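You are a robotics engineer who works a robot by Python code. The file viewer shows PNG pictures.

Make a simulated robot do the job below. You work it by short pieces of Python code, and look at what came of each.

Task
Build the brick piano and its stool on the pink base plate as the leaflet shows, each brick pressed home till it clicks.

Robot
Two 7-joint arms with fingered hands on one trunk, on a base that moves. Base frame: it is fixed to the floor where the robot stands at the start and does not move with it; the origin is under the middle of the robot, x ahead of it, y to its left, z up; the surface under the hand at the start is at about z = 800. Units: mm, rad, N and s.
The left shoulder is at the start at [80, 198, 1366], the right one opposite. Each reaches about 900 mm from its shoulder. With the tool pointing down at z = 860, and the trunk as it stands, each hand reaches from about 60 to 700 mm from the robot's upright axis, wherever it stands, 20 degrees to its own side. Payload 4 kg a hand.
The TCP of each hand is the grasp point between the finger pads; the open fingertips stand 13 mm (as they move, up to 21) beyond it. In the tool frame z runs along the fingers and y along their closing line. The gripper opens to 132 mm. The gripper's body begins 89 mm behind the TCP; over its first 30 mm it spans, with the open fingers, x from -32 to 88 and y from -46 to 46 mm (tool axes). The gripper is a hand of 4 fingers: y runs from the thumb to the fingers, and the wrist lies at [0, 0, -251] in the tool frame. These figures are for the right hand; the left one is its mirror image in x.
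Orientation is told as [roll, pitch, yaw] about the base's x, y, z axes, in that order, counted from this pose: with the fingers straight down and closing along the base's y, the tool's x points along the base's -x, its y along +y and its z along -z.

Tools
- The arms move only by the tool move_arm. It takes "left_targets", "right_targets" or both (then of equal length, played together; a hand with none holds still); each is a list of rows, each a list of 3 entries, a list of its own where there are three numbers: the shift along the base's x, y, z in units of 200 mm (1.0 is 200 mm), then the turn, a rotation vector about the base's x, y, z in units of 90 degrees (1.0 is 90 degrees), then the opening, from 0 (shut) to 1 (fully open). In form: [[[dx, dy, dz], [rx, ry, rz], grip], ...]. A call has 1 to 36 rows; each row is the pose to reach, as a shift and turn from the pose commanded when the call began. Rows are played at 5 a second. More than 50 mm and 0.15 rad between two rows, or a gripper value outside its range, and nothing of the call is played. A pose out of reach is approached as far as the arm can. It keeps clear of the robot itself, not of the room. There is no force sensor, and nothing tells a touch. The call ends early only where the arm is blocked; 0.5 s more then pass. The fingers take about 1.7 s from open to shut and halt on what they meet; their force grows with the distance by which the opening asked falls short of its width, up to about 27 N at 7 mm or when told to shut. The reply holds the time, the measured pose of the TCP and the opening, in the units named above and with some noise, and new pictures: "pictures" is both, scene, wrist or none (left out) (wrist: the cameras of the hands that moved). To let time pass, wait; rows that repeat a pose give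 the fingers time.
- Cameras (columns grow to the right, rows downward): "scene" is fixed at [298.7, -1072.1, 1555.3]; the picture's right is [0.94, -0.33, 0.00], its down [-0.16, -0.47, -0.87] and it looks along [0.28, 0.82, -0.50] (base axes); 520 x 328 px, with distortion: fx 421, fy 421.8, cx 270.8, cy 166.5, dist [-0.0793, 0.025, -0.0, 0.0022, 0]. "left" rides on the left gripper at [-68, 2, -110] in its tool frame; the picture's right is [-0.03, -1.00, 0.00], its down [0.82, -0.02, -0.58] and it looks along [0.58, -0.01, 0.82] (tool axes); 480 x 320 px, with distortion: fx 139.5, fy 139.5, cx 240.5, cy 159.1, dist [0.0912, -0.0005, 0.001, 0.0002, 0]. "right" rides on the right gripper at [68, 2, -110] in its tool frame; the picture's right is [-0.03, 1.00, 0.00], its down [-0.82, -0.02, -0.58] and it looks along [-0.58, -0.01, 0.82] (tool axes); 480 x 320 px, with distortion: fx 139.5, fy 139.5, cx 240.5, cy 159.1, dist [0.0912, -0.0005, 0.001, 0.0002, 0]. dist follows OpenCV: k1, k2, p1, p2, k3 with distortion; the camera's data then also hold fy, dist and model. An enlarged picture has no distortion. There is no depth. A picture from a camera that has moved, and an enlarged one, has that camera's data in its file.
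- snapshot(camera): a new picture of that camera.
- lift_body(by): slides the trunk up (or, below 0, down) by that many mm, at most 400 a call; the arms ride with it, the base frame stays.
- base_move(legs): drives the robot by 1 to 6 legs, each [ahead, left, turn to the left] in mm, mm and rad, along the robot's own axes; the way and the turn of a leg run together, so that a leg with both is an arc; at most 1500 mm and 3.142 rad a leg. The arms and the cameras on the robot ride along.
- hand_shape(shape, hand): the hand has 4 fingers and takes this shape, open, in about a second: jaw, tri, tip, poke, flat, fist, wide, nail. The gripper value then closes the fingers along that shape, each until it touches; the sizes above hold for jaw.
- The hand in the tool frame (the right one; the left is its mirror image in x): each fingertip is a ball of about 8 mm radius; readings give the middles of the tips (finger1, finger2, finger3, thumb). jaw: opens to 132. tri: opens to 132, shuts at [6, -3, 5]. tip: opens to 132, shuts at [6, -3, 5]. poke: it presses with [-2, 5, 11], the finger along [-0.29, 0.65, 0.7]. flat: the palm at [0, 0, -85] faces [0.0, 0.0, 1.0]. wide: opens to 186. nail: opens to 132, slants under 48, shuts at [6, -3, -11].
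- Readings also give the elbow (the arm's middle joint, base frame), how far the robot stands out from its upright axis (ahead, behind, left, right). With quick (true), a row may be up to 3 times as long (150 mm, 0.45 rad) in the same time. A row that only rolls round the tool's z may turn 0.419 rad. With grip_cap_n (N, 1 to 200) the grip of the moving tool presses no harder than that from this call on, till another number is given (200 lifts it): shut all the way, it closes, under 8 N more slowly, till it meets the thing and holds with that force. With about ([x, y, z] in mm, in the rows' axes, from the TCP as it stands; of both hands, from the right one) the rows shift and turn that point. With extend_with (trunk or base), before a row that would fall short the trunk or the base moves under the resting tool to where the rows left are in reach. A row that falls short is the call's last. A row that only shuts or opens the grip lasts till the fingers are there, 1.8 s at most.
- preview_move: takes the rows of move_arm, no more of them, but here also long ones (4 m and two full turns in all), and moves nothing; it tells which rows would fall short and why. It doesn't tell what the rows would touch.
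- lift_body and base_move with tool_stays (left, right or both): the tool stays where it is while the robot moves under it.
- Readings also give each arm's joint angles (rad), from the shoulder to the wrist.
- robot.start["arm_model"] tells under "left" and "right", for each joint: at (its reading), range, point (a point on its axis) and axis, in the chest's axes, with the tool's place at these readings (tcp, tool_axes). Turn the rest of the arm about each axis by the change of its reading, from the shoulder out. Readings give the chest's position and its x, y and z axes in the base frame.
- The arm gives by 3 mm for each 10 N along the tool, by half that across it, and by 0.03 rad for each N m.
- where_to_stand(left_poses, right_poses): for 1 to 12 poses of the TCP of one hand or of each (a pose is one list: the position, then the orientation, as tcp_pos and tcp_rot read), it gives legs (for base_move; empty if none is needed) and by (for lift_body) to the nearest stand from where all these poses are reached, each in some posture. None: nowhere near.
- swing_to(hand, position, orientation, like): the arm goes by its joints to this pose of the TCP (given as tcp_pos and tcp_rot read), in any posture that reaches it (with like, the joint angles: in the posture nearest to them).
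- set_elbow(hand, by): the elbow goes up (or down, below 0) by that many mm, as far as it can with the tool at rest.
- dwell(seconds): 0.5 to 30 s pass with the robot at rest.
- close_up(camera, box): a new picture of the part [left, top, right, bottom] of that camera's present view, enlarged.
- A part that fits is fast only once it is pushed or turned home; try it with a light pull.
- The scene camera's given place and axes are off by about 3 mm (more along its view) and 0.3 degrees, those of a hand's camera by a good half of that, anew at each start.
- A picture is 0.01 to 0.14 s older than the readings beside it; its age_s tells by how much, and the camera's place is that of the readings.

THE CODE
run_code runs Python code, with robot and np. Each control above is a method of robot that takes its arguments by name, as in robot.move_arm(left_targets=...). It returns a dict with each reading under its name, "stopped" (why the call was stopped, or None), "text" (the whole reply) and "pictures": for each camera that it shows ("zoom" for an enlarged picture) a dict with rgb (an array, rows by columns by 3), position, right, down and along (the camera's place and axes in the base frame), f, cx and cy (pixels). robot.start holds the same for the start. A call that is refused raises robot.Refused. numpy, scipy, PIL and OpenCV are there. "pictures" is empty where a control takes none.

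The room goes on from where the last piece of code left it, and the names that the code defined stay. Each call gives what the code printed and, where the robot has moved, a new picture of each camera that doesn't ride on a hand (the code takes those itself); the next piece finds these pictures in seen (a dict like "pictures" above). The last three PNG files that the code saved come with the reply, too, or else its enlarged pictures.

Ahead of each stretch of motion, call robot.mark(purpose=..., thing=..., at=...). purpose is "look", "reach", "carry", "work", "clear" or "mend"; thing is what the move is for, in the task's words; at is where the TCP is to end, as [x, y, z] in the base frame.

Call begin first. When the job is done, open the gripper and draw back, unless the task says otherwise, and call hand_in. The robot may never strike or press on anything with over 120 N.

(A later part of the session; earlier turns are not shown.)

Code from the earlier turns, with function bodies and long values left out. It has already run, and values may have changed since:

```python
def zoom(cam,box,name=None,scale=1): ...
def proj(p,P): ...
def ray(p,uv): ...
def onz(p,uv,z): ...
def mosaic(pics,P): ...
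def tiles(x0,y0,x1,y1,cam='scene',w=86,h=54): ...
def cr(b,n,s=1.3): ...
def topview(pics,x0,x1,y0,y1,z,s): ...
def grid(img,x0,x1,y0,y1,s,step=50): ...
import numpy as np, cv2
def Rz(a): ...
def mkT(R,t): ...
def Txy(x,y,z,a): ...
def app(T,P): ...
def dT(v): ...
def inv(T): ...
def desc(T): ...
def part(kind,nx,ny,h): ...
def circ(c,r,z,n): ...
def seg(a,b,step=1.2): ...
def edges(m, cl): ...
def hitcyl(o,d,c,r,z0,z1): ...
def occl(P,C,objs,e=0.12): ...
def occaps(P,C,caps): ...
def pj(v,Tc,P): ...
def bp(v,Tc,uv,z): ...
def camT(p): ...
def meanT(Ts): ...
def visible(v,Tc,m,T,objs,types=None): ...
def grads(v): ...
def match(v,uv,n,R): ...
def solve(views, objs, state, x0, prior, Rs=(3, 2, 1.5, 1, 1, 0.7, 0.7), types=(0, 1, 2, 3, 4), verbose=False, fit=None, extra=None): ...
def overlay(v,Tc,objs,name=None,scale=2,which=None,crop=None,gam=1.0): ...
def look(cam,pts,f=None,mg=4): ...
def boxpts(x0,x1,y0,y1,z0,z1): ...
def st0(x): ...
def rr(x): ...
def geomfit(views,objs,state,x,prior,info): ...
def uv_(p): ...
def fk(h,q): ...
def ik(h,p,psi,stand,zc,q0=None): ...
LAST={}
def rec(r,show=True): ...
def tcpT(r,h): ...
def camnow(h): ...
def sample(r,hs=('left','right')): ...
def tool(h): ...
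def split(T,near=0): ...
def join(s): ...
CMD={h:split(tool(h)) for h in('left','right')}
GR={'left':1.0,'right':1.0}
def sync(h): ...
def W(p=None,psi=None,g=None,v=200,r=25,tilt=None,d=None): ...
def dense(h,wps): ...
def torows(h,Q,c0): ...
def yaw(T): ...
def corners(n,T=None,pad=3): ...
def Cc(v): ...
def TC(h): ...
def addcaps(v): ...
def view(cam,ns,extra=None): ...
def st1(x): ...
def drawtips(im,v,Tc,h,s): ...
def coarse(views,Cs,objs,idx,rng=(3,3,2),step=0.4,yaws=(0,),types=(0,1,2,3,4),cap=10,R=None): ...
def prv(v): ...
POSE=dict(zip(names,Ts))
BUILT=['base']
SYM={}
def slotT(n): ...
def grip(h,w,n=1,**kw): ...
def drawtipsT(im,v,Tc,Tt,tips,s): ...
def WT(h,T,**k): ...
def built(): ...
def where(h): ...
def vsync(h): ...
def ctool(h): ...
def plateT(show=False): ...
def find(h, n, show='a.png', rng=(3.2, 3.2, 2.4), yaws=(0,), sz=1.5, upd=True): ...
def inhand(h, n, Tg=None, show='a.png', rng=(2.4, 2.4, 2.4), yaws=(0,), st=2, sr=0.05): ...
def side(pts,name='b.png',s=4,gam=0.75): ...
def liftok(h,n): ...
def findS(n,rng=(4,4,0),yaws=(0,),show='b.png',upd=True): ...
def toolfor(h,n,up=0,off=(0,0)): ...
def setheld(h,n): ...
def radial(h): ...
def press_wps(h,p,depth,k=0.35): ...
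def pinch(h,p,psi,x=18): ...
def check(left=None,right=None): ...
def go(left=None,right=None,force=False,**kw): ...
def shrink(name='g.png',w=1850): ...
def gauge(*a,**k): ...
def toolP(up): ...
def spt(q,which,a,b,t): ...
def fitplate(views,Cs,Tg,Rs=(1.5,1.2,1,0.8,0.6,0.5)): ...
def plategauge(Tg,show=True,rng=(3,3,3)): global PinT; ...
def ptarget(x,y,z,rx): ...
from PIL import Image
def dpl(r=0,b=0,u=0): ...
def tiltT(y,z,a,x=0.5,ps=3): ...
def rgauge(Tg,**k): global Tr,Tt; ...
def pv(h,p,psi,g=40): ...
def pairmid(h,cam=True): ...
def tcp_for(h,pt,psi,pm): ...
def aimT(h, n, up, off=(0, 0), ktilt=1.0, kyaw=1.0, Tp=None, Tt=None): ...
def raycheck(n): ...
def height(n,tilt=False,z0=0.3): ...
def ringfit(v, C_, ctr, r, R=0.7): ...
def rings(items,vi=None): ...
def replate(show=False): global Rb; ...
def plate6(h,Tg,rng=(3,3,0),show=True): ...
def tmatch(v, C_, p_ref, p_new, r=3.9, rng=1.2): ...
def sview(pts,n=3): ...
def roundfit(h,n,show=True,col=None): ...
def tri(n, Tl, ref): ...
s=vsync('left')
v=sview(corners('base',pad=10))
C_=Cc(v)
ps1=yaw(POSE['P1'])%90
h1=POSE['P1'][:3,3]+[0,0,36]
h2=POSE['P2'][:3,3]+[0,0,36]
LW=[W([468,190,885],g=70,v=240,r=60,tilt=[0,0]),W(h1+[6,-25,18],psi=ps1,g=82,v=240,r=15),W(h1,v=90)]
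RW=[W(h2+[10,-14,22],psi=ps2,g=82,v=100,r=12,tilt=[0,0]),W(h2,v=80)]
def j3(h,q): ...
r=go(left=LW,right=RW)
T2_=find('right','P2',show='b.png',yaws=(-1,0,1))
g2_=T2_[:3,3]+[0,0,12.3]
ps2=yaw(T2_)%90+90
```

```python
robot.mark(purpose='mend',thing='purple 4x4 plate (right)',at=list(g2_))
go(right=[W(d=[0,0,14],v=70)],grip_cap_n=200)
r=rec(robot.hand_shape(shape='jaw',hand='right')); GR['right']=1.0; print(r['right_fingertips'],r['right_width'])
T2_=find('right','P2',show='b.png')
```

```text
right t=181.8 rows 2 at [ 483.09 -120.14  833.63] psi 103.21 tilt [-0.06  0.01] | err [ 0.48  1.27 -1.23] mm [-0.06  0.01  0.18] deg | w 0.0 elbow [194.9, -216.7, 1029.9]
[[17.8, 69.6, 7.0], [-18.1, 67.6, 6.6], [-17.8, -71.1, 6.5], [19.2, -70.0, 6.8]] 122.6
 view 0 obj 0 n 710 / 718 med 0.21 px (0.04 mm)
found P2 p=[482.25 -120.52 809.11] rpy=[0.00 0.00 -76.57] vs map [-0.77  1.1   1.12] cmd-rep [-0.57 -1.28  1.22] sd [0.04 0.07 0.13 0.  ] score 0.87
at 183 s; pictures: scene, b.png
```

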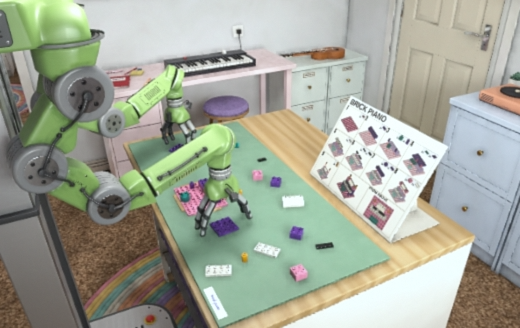

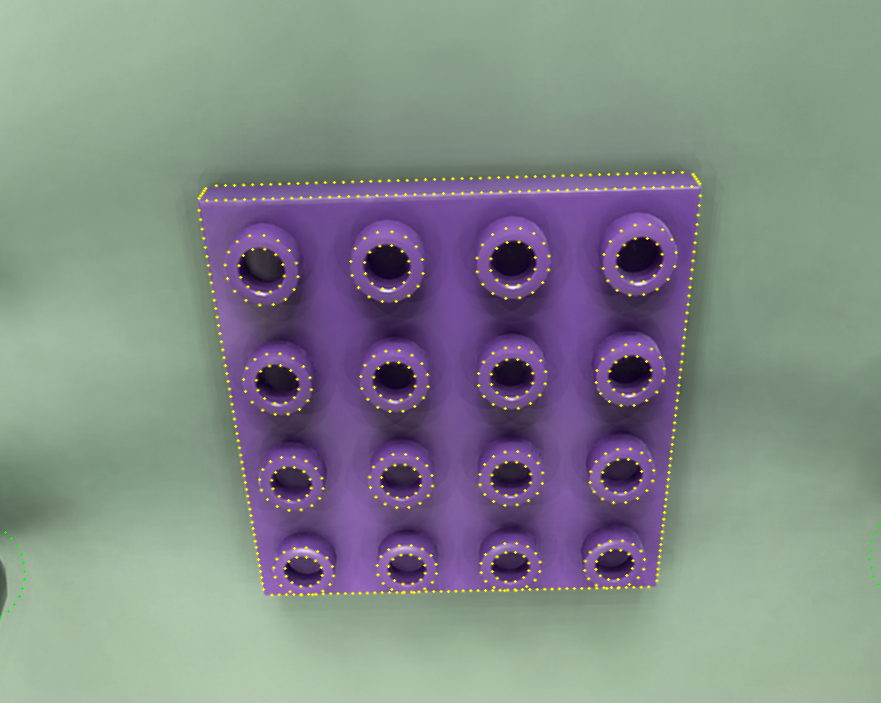

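```python
g2_=T2_[:3,3]+[0,0,11.5]; ps2=yaw(T2_)%90+90
robot.mark(purpose='reach',thing='purple 4x4 plate (right)',at=list(g2_))
go(right=[W(g2_+[0,0,5],psi=ps2,tilt=[0,0],g=78,v=40,r=2),W(g2_,g=76,v=20)])
print(LAST['right_fingertips'])
_=grip('right',50,grip_cap_n=8)
T=inhand('right','P2',T2_,rng=(2,2,2.4))
```

```text
right t=184.4 rows 5 at [ 482.99 -120.5   822.74] psi 103.22 tilt [0.02 0.11] | err [0.74 0.02 2.14] mm [ 0.02  0.11 -0.21] deg | w 85.0 elbow [194.8, -220.7, 1028.2]
[[18.2, 49.4, 5.2], [-17.8, 48.9, 4.5], [-18.2, -48.2, 5.4], [19.9, -47.8, 4.7]]
right t=185.2 width 49.9 tips [[16.8, 30.3, 4.9], [-18.5, 31.4, 5.0], [-18.5, -31.5, 4.6], [18.1, -32.5, 4.3]] off [0.57 0.24 6.41]
 view 0 obj 0 n 405 / 589 med 0.54 px (0.09 mm)
held P2 in tool p=[-0.37 -0.08 -14.86] rpy=[-2.62 2.08 -178.71] sd [0.14 0.1  0.26] [0.44 0.36 0.16] score 0.53
at 185 s; pictures: scene, a.png
```

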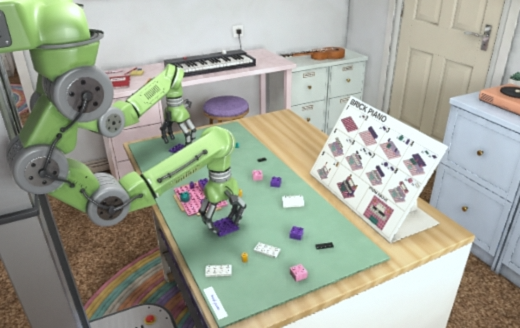

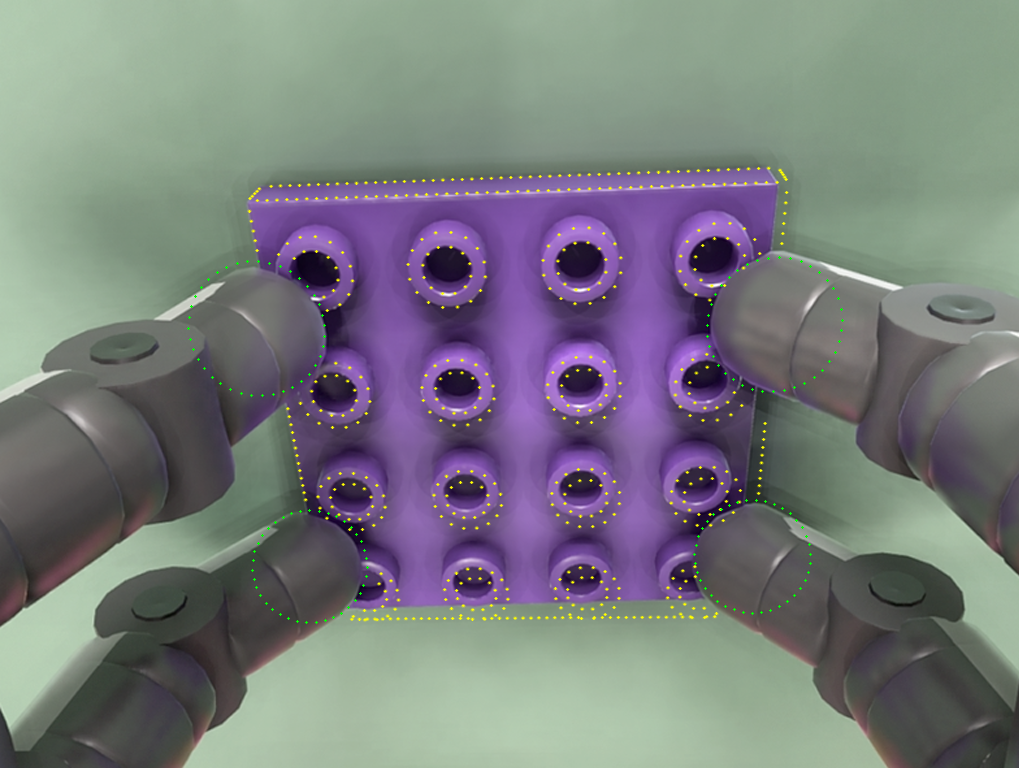

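```python
robot.mark(purpose='mend',thing='purple 4x4 plate (right)',at=list(g2_))
go(right=[W(d=[0,0,11],v=50,r=1),W(d=[0,0,3],g=74,v=12)],grip_cap_n=200)
T2_=find('right','P2',show='b.png'); print(LAST['right_fingertips'])
```

```text
right t=186.3 rows 3 at [ 483.19 -119.52  832.76] psi 103.07 tilt [0.04 0.05] | err [ 0.94  1.   -1.85] mm [ 0.04  0.05 -0.35] deg | w 72.2 elbow [191.4, -215.8, 1030.5]
 view 0 obj 0 n 711 / 718 med 0.25 px (0.05 mm)
found P2 p=[483.53 -119.92 808.92] rpy=[0.00 0.00 -76.14] vs map [0.51 1.7  0.94] cmd-rep [-0.94 -1.    1.85] sd [0.04 0.07 0.13 0.  ] score 0.81
[[18.7, 44.7, 5.0], [-18.9, 44.0, 5.2], [-17.8, -44.1, 5.5], [18.3, -43.4, 4.9]]
at 186 s; pictures: scene, b.png
```

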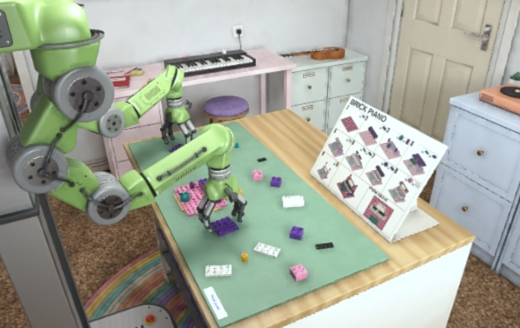

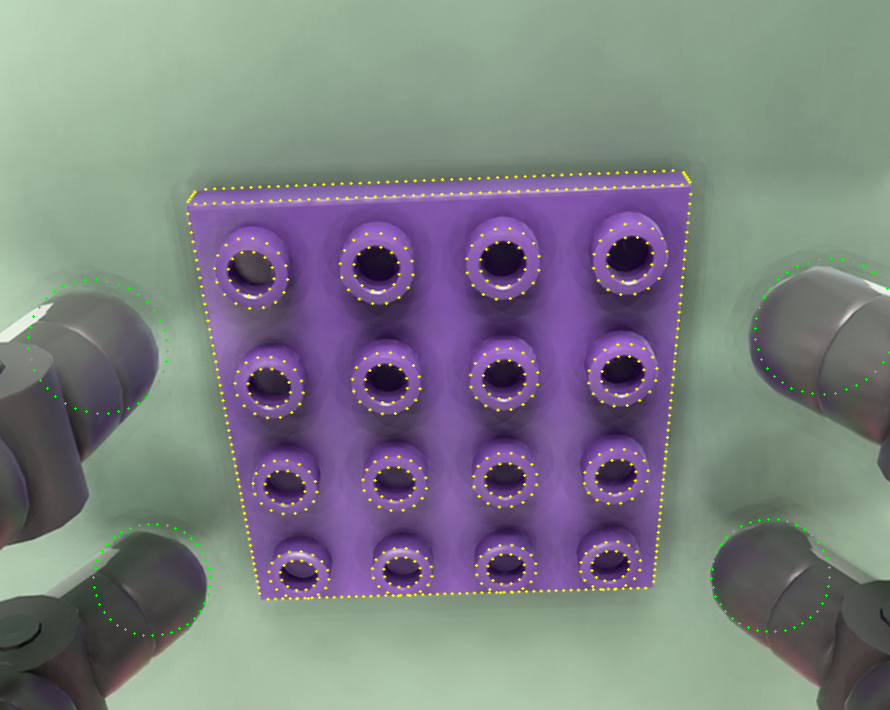

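```python
ps2=yaw(T2_)%90+90; u2=np.array([np.cos(np.radians(ps2)),np.sin(np.radians(ps2)),0])
g2_=np.r_[T2_[:2,3],820.0]-8*u2+[-0.5,0,0]
go(right=[W(g2_+[0,0,6],psi=ps2,tilt=[0,0],v=40,r=2),W(g2_,v=20)])
print(LAST['right_fingertips'])
T=inhand('right','P2',T2_@Txy(0,0,-2,0),rng=(2,2,2.4),show=None)
_=grip('right',54,grip_cap_n=4)
T=inhand('right','P2',None,rng=(2,2,2.4))
```

```text
right t=187.3 rows 3 at [ 486.17 -126.57  822.26] psi 103.63 tilt [-0.12 -0.39] | err [1.22 1.12 2.26] mm [-0.12 -0.39 -0.22] deg | w 72.7 elbow [192.8, -215.1, 1026.5]
[[17.7, 45.3, 5.0], [-18.1, 44.9, 4.5], [-17.8, -44.1, 5.5], [17.6, -44.0, 4.7]]
 view 0 obj 0 n 693 / 703 med 0.24 px (0.04 mm)
held P2 in tool p=[7.81 1.06 -14.48] rpy=[-0.26 0.39 -179.71] sd [0.1  0.04 0.14] [0.21 0.17 0.1 ] score 0.88
right t=188.6 width 49.4 tips [[17.7, 34.1, 5.8], [-18.4, 34.1, 5.3], [-17.4, -31.3, 5.0], [17.4, -32.2, 5.3]] off [1.78 2.73 4.51]
 view 0 obj 0 n 570 / 583 med 0.26 px (0.04 mm)
held P2 in tool p=[7.67 1.51 -16.47] rpy=[-0.35 0.48 179.91] sd [0.13 0.06 0.19] [0.26 0.21 0.12] score 0.89
at 189 s; pictures: scene, a.png
```

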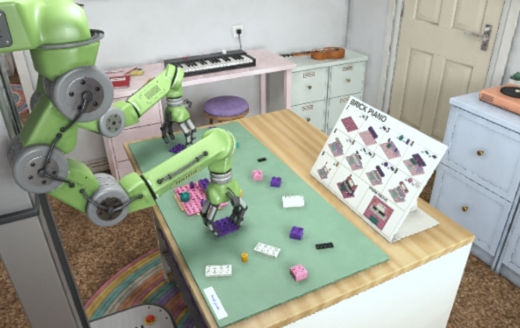

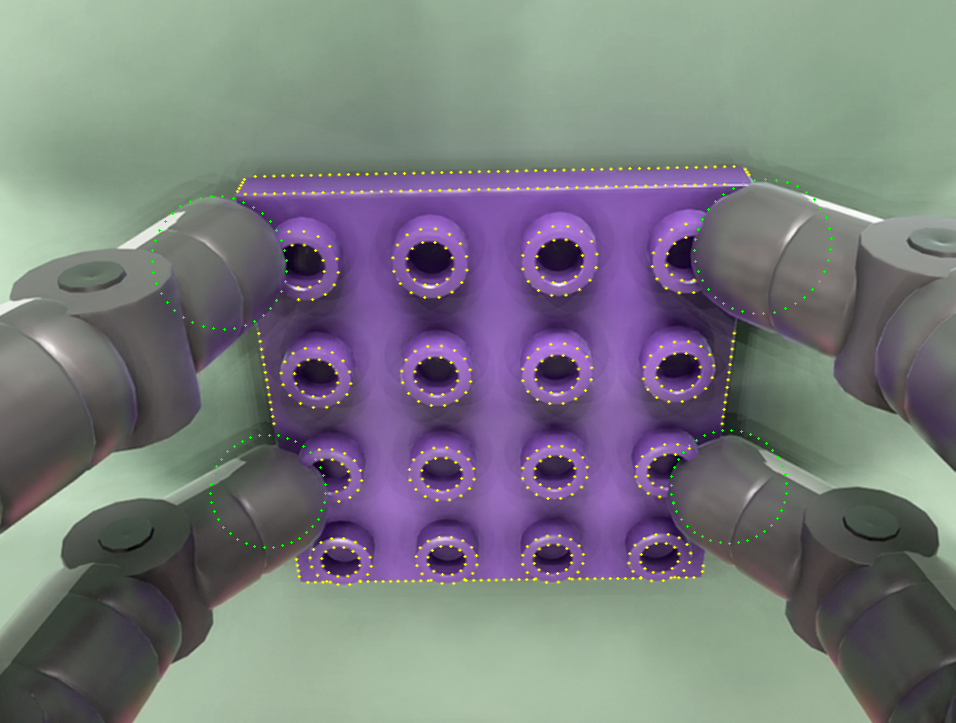

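```python
robot.mark(purpose='carry',thing='purple 4x4 plate (right)',at=list(slotT('P2')[:3,3]+[0,0,25]))
go(right=[W(d=[0,0,16],v=35)])
T=inhand('right','P2',None,rng=(2,2,4)); print(LAST['right_fingertips'], desc(T))
```

```text
right t=189.6 rows 3 at [ 485.5  -125.84  836.46] psi 103.69 tilt [-0.2  -0.44] | err [0.56 1.85 0.46] mm [-0.2  -0.44 -0.17] deg | w 50.7 elbow [194.0, -213.1, 1030.7]
 view 0 obj 0 n 564 / 577 med 0.25 px (0.04 mm)
held P2 in tool p=[7.79 0.56 -18.97] rpy=[0.30 -0.98 179.16] sd [0.13 0.05 0.19] [0.26 0.21 0.12] score 0.84
[[18.3, 31.7, 5.1], [-17.8, 32.7, 5.4], [-18.2, -31.9, 6.0], [18.1, -33.2, 5.3]] p=[483.26 -118.47 817.44] rpy=[0.69 -1.27 -77.16]
at 190 s; pictures: scene, a.png
```

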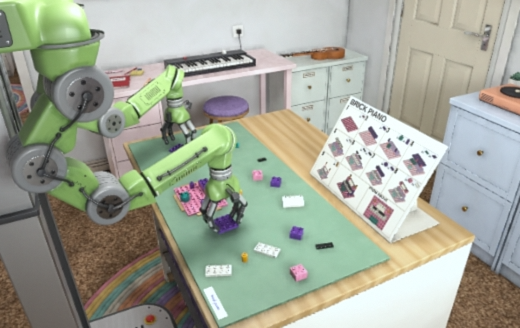

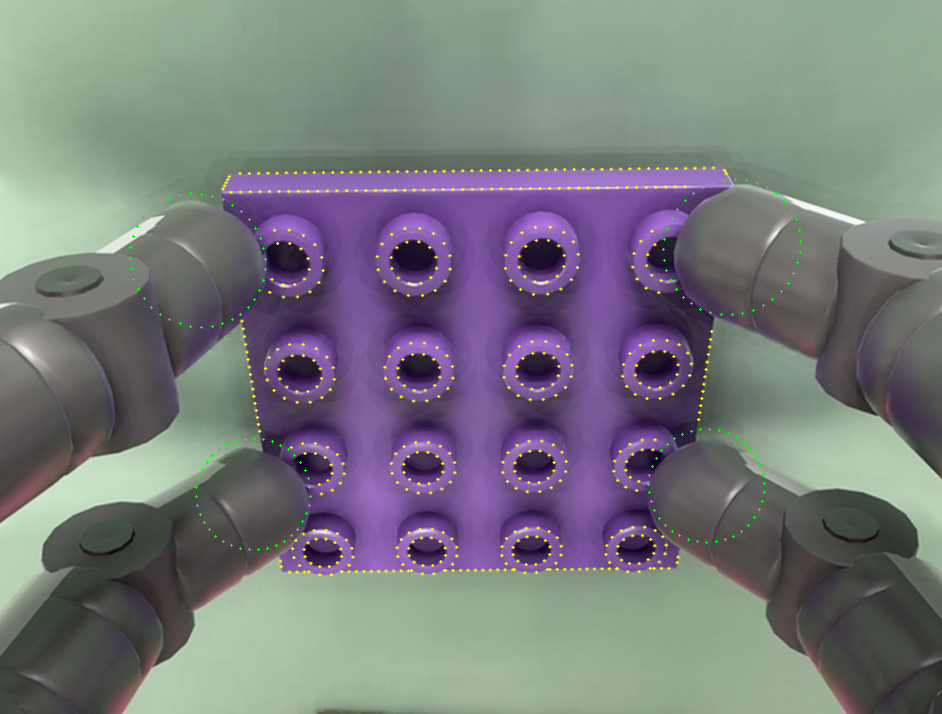

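```python
rec(robot.dwell(seconds=0.8))
T=inhand('right','P2',None,rng=(2,2,3),show=None); print(LAST['right_fingertips'],LAST['right_width'], desc(T))
```

```text
view 0 obj 0 n 563 / 577 med 0.26 px (0.05 mm)
held P2 in tool p=[7.82 0.55 -19.00] rpy=[0.35 -0.92 179.17] sd [0.14 0.05 0.19] [0.26 0.21 0.13] score 0.90
[[18.3, 31.7, 5.1], [-17.8, 32.7, 5.4], [-18.2, -31.9, 6.0], [18.1, -33.2, 5.3]] 50.7 p=[483.32 -118.48 817.30] rpy=[0.71 -1.23 -77.14]
at 190 s; pictures: scene, 2997_zoom.png, 2998_zoom.png, 2999_zoom.png
```

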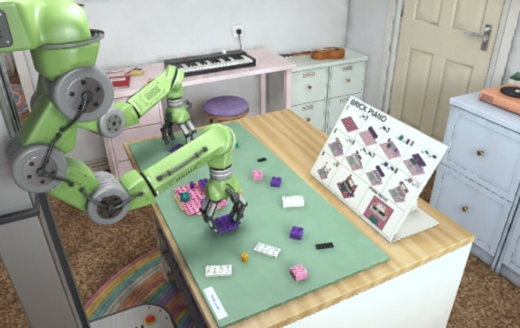

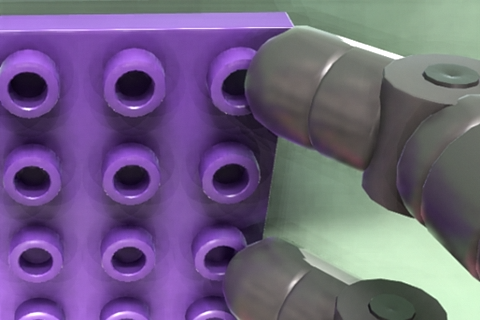

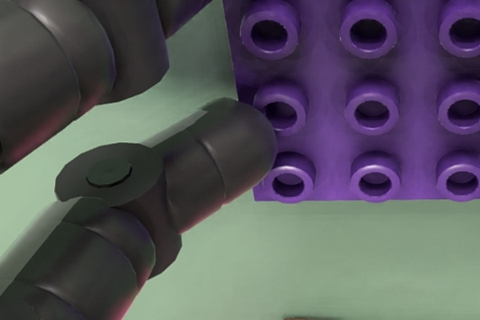

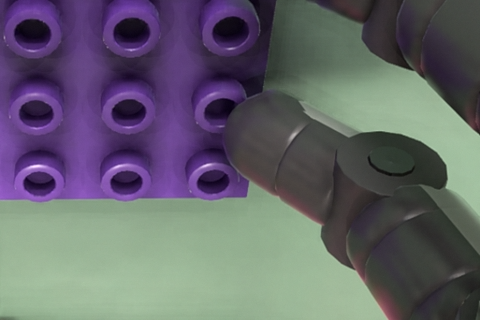

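```python
sync('right'); SYM['P2']=0
T1=toolfor('right','P2',up=8.5); p1=T1[:3,3]
robot.mark(purpose='carry',thing='purple 4x4 plate (right)',at=list(p1))
RW=[W(CMD['right'][:3]+[-2,18,34],v=90,r=18),WT('right',Txy(0,-12,8,0)@T1,v=120,r=8),WT('right',T1,v=40)]
r=go(right=RW)
E=gauge('right','P2',sr=0.03,rng=(1.6,1.6,1.6),pad=26,rngc=(2.8,2.8,2.4))
```

```text
right t=192.6 rows 9 at [469.89  14.08 860.6 ] psi 98.74 tilt [1.03 0.42] | err [ 1.2   0.15 -0.35] mm [ 0.16 -0.05  0.11] deg | w 53.7 elbow [240.6, -179.0, 1029.0]
GAUGE P2 off slot (right,back,up): p=[1.84 1.86 6.11] rpy=[-0.50 -0.11 0.20] sd [0.18 0.14 0.25] [0.51 0.34 0.25] score 0.52
    [('right', 259, 611, 0.16), ('scene', 182, 531, 0.27)] scene shift [-0.01 -0.08 -0.  ]
    vision - cmd [ 1.45 -1.35 -1.  ] [0.09 0.04 0.3 ]
    in tool p=[7.44 -0.11 -20.39] rpy=[-0.12 -1.14 179.06]
at 193 s; pictures: scene, g.png
```

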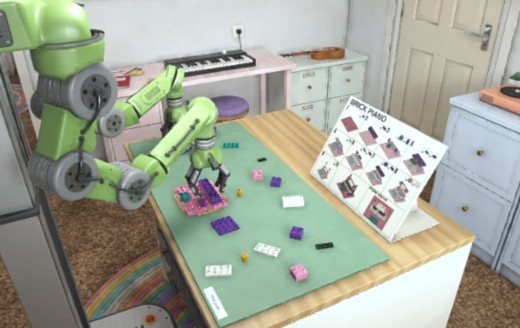

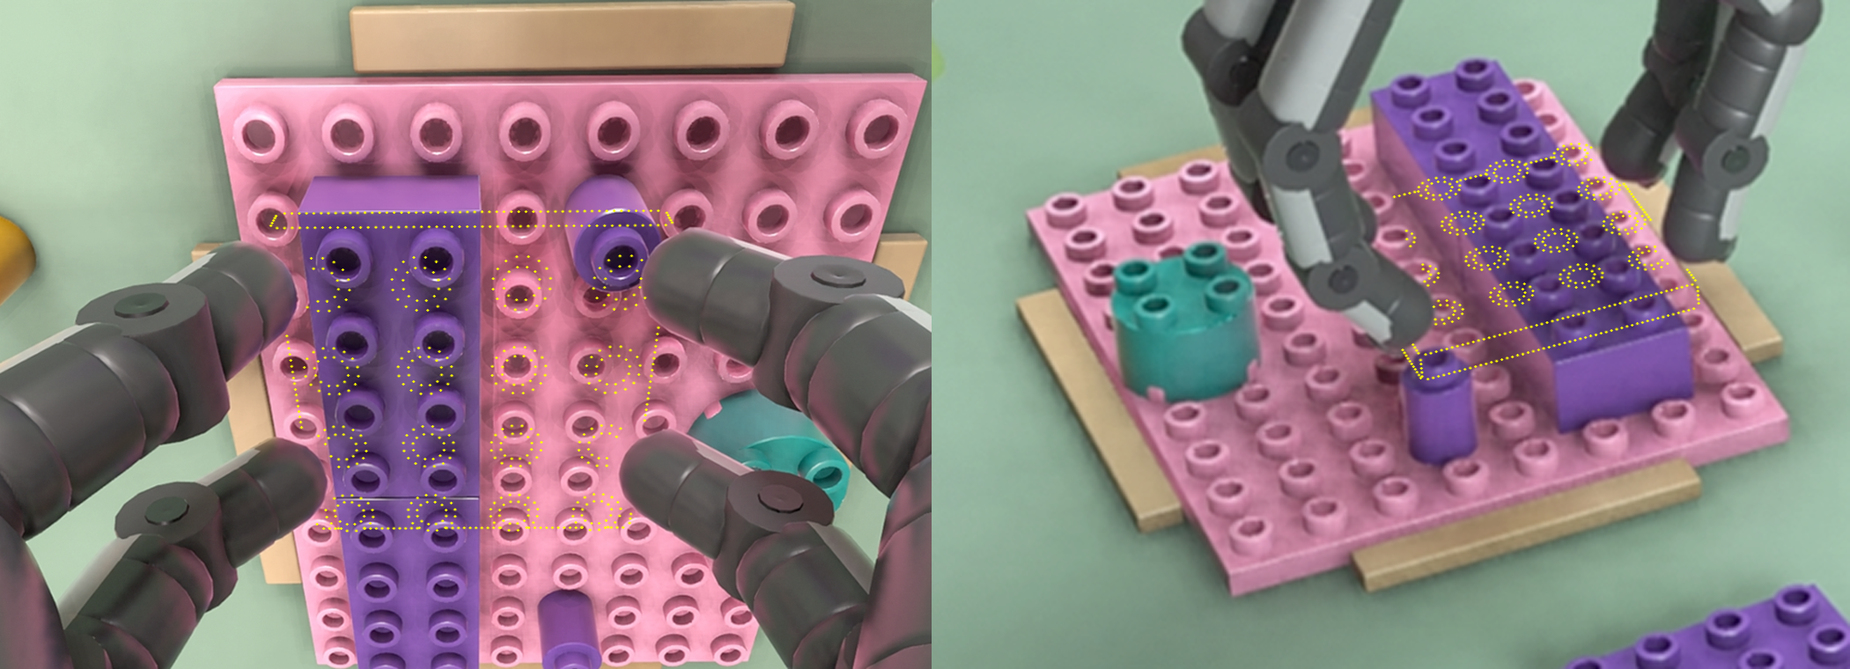

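```python
POSE['P2']=Txy(483.3,-116,807.99,np.radians(-77))
T=findS('P2',rng=(8,10,0),yaws=(-6,-4,-2,0,2,4,6))
```

```text
view 0 obj 0 n 731 / 750 med 0.29 px (0.14 mm)
scene P2 p=[486.49 -118.36 807.99] rpy=[0.00 0.00 -78.03] moved [ 3.19 -2.36] score 0.94
at 193 s; pictures: b.png
```

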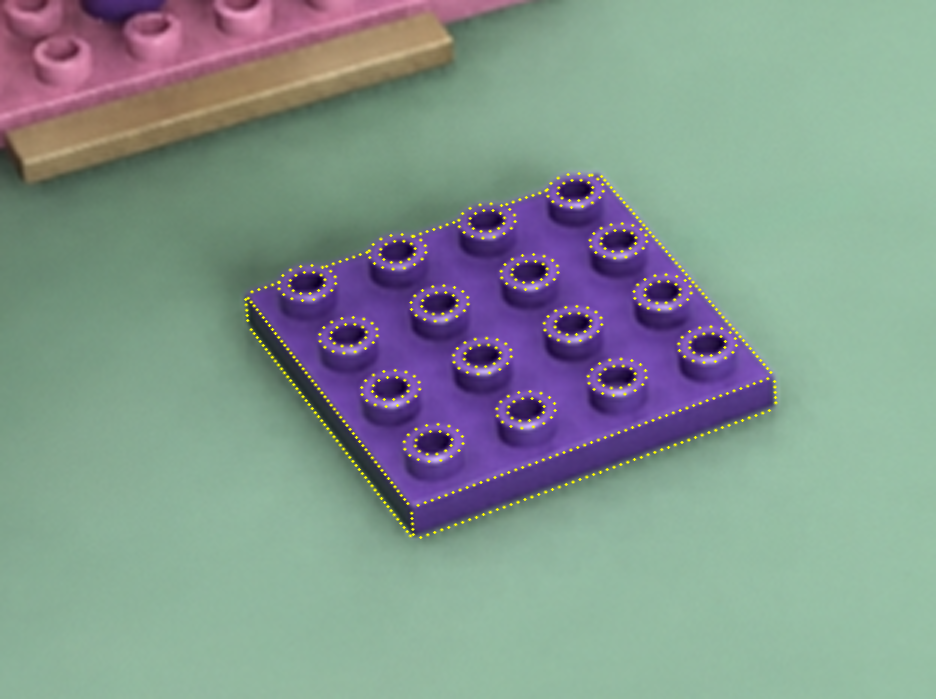

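```python
KN=np.degrees(np.arctan(0.5))
ps2=yaw(POSE['P2'])%90+90-KN; h2=POSE['P2'][:3,3]+[0,0,19]
robot.mark(purpose='mend',thing='purple 4x4 plate (right)',at=list(h2))
r=rec(robot.hand_shape(shape='nail',hand='right')); GR['right']=1.0
go(right=[W(h2+[-4,22,32],psi=ps2+4,g=50,tilt=[0,0],v=140,r=18),W(h2,psi=ps2,g=45,v=50)],grip_cap_n=200)
T2_=find('right','P2',show='a.png'); print(LAST['right_fingertips'],LAST['right_width'])
_=side(boxpts(420,550,-150,-90,808,870),'b.png')
```

```text
right t=195.9 rows 9 at [ 485.21 -119.23  826.61] psi 75.29 tilt [0.18 0.31] | err [-1.28 -0.87 -0.38] mm [ 0.18  0.31 -0.12] deg | w 46.9 elbow [198.1, -216.2, 1012.5]
 view 0 obj 0 n 640 / 656 med 0.25 px (0.04 mm)
found P2 p=[488.50 -116.03 809.20] rpy=[0.00 0.00 -78.04] vs map [2.01 2.32 1.21] cmd-rep [1.28 0.87 0.38] sd [0.04 0.07 0.13 0.  ] score 0.89
[[18.4, 29.3, -10.7], [-18.0, 28.7, -11.2], [-17.1, -28.5, -11.0], [19.0, -30.7, -10.1]] 46.9
at 196 s; pictures: scene, a.png, b.png
```

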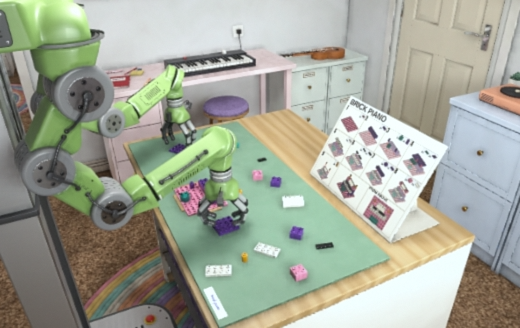

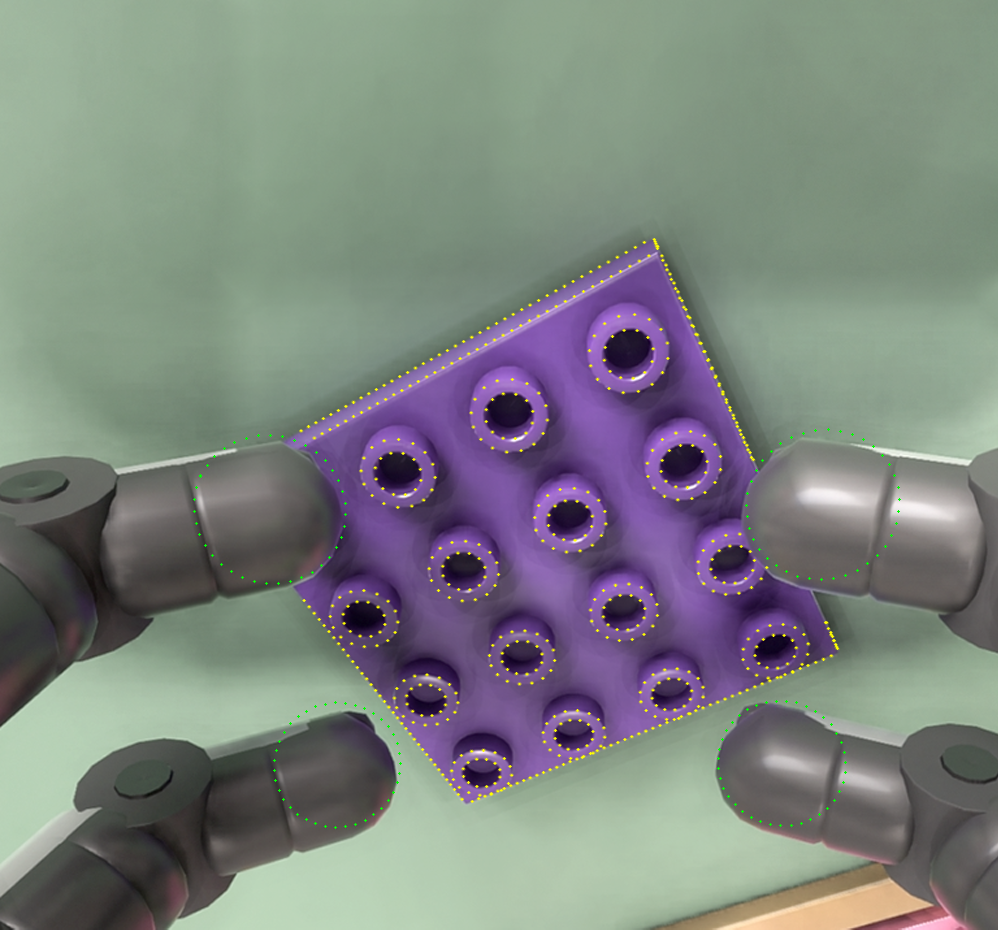

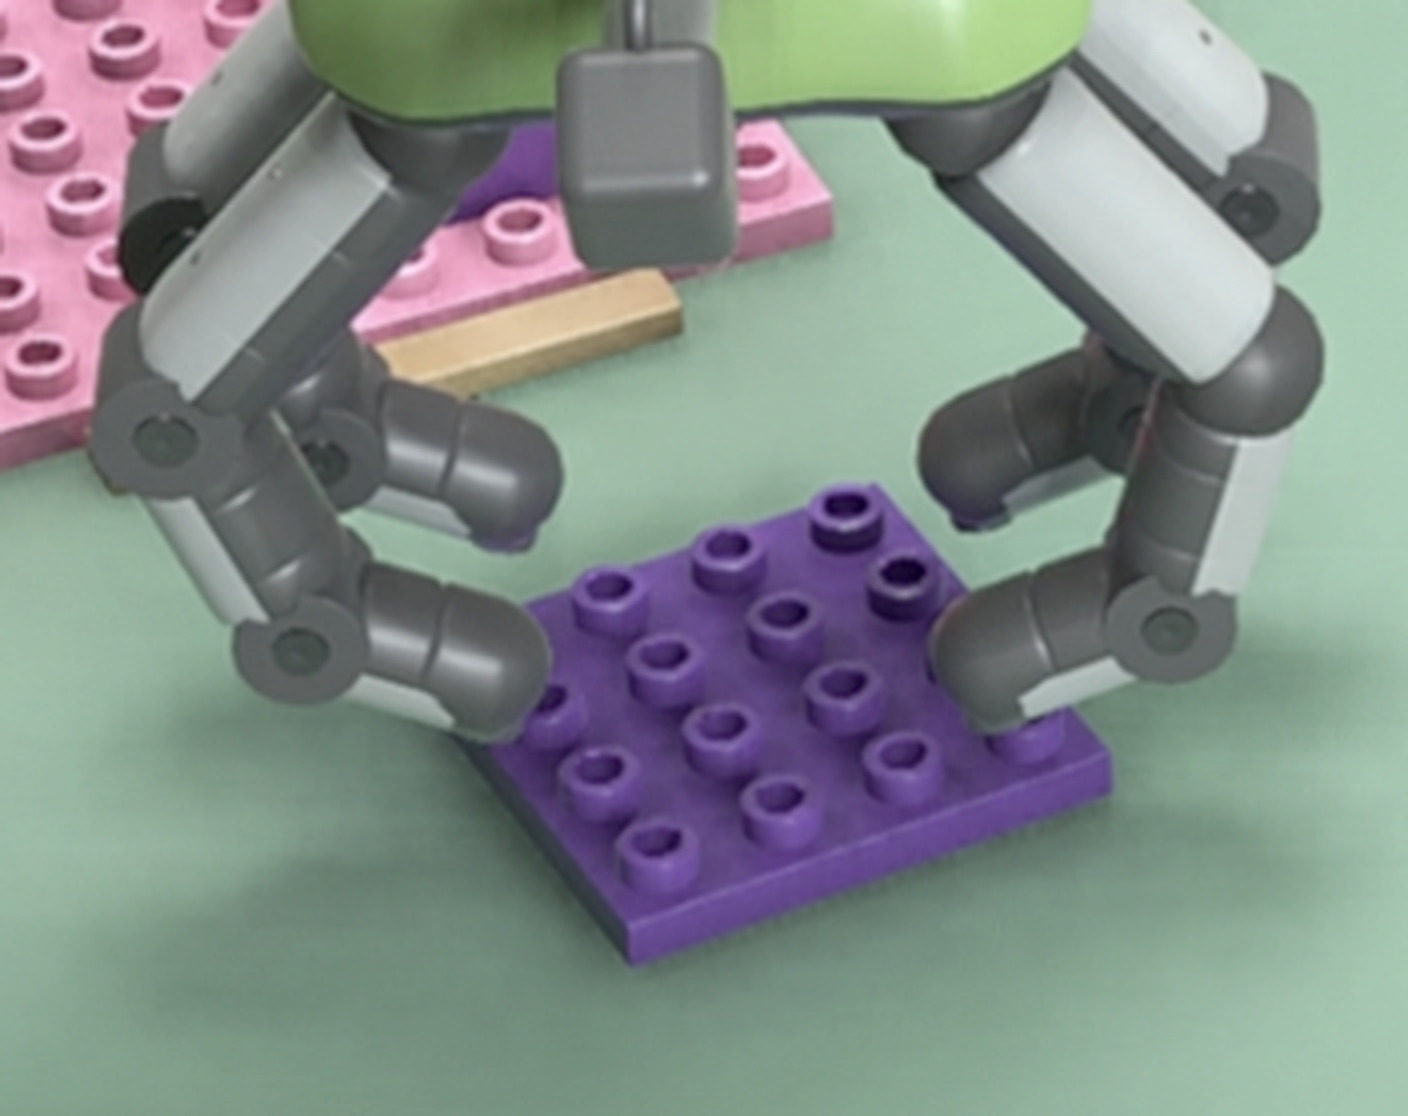

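```python
ps2=yaw(T2_)%90+90-KN; g2_=T2_[:3,3]+[0,0,6.4-1.6-1.8]+[-0.3,0,0]
go(right=[W(g2_+[0,0,8],psi=ps2,tilt=[0,0],g=41.5,v=25,r=1),W(g2_,v=20)])
print(LAST['right_fingertips'])
T=inhand('right','P2',T2_@Txy(0,0,-2,0),rng=(2,2,2.4),show='b.png')
```

```text
right t=197.2 rows 4 at [ 487.21 -114.91  814.17] psi 75.33 tilt [-0.23 -0.39] | err [-1.    1.12  1.97] mm [-0.23 -0.39 -0.07] deg | w 41.0 elbow [198.1, -214.1, 1006.8]
[[18.4, 29.3, -10.7], [-18.3, 29.3, -10.3], [-18.7, -27.7, -10.6], [19.5, -28.4, -11.6]]
 view 0 obj 0 n 578 / 587 med 0.27 px (0.04 mm)
held P2 in tool p=[-1.47 0.80 -6.13] rpy=[-0.34 0.42 -153.43] sd [0.09 0.06 0.15] [0.21 0.2  0.09] score 0.89
at 197 s; pictures: scene, b.png
```

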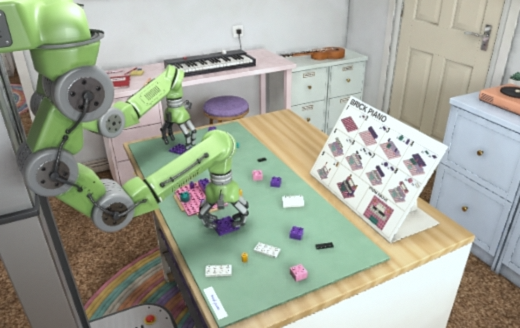

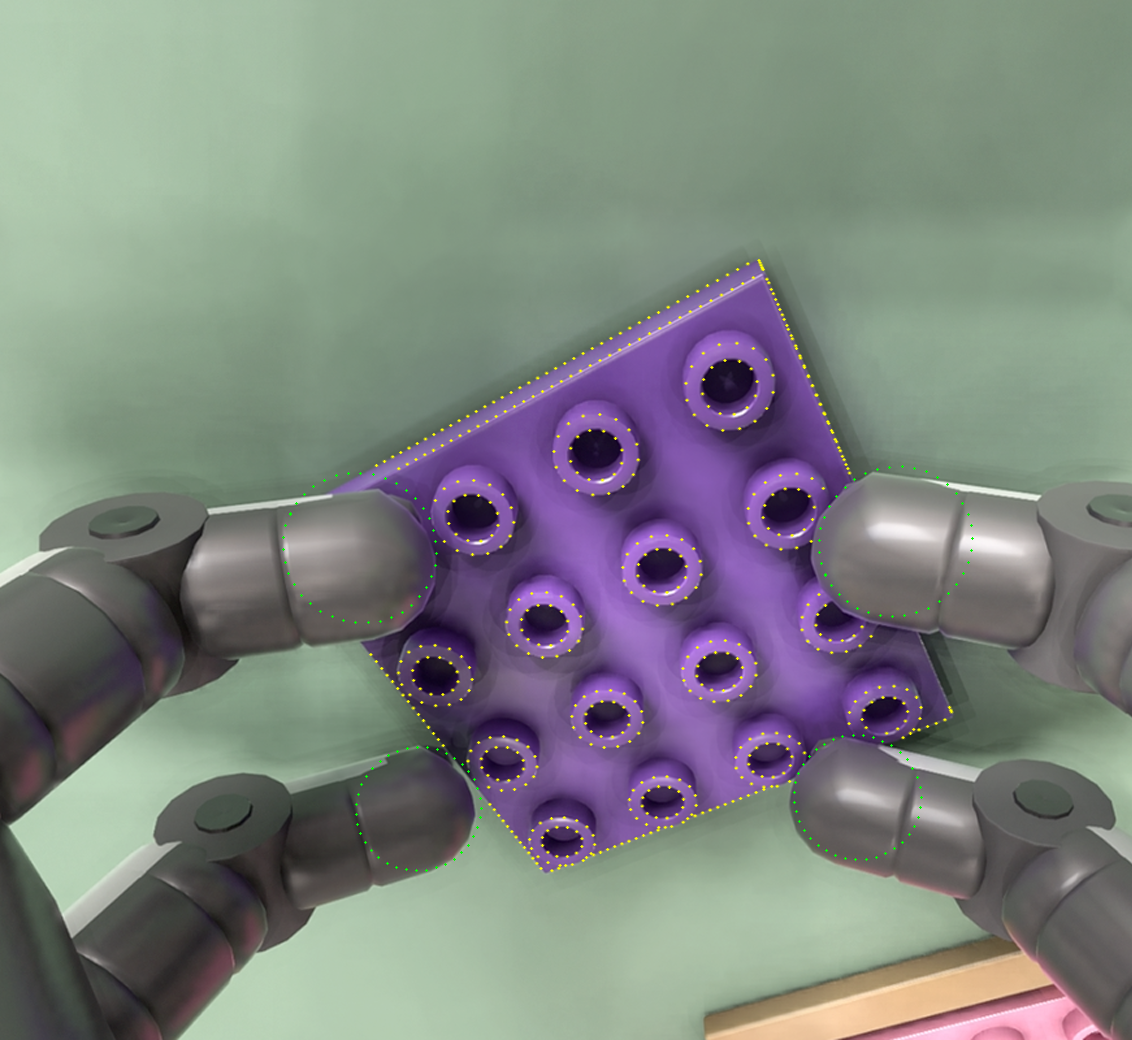

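```python
_=grip('right',0,grip_cap_n=6)
T=inhand('right','P2',None,rng=(2,2,2.4),show='b.png')
```

```text
right t=198.3 width 38.3 tips [[18.0, 27.9, -11.3], [-18.3, 26.7, -11.8], [-17.9, -27.4, -10.2], [18.9, -25.1, -12.7]] off [-1.45  0.45  1.67]
 view 0 obj 0 n 552 / 566 med 0.28 px (0.04 mm)
held P2 in tool p=[-1.57 -0.16 -5.64] rpy=[-0.24 0.34 -153.38] sd [0.09 0.06 0.15] [0.21 0.21 0.09] score 0.90
at 198 s; pictures: scene, b.png
```

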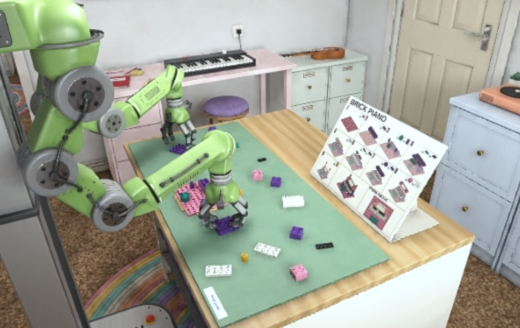

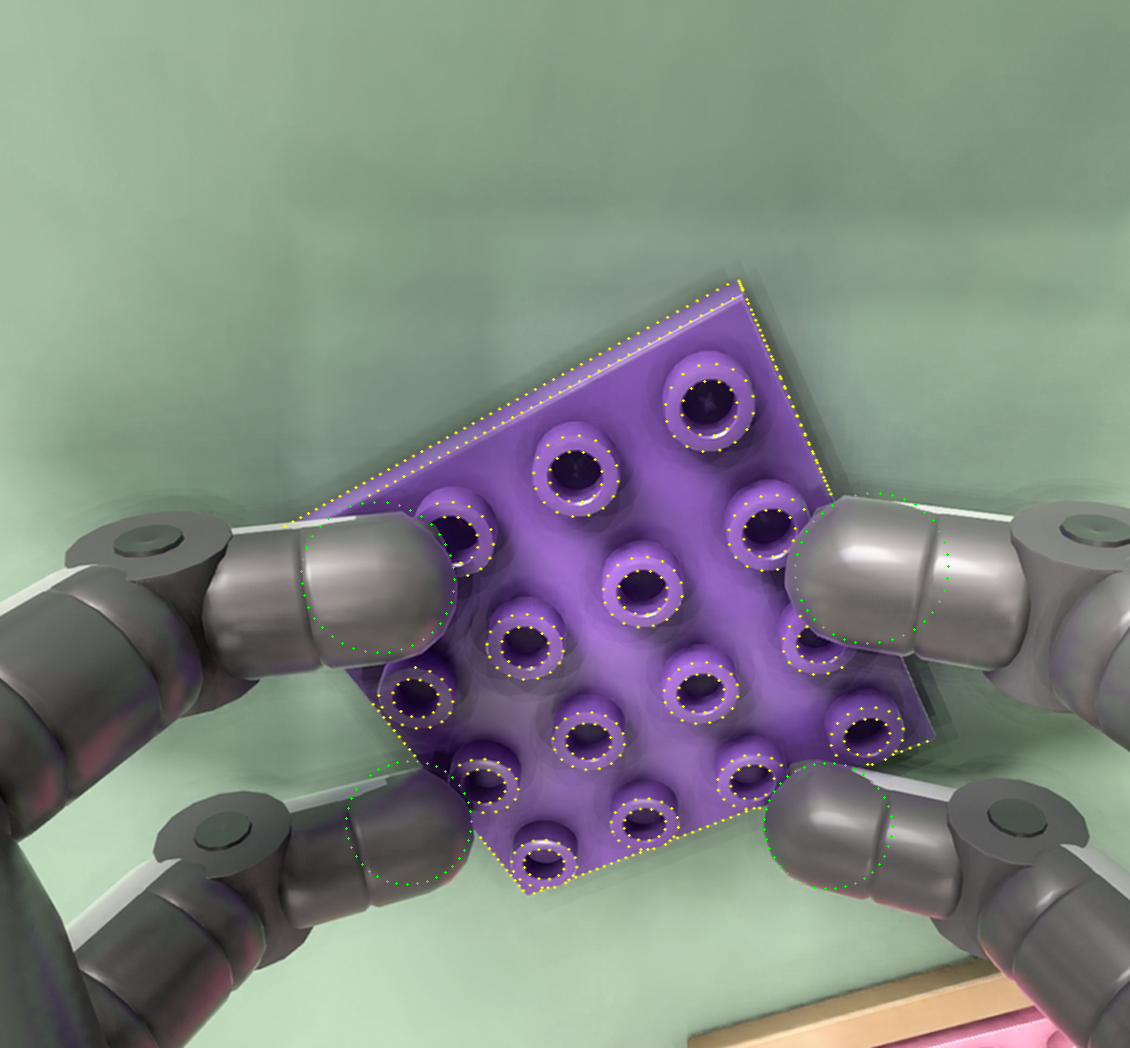

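```python
robot.mark(purpose='carry',thing='purple 4x4 plate (right)',at=list(slotT('P2')[:3,3]+[0,0,14]))
go(right=[W(d=[0,2,16],v=45)])
T=inhand('right','P2',None,rng=(2,2,4),show=None); print(LAST['right_fingertips'],LAST['right_width'], desc(T))
Image.new('RGB',(8,8)).save('n.png')
```

```text
right t=199.4 rows 3 at [ 487.2  -113.32  827.43] psi 75.34 tilt [-0.09 -0.09] | err [-1.    0.71 -0.77] mm [-0.09 -0.09 -0.05] deg | w 36.4 elbow [202.6, -209.7, 1012.8]
 view 0 obj 0 n 410 / 560 med 1.05 px (0.17 mm)
held P2 in tool p=[-0.45 -2.01 -9.64] rpy=[-0.61 1.62 -151.33] sd [0.15 0.1  0.26] [0.36 0.38 0.17] score 0.51
[[18.5, 24.0, -11.8], [-17.7, 25.6, -10.4], [-17.5, -26.8, -9.9], [18.2, -24.6, -12.0]] 36.4 p=[489.04 -114.29 817.79] rpy=[-0.55 1.51 -75.98]
at 199 s; pictures: scene, n.png
```

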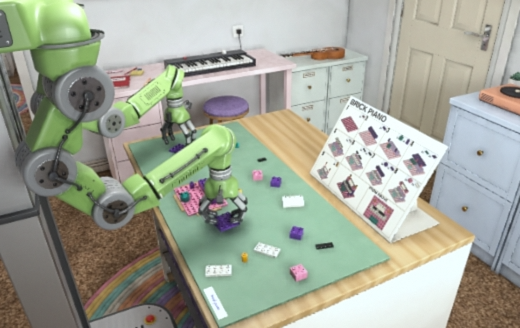

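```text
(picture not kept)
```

```python
_=side(boxpts(420,550,-150,-80,808,870),'b.png')
v=look('right',corners('P2',T,pad=18)); Image.fromarray(v['rgb']).resize((int(v['rgb'].shape[1]*1.3),int(v['rgb'].shape[0]*1.3))).save('a.png')
```

```text
at 199 s; pictures: b.png, a.png
```

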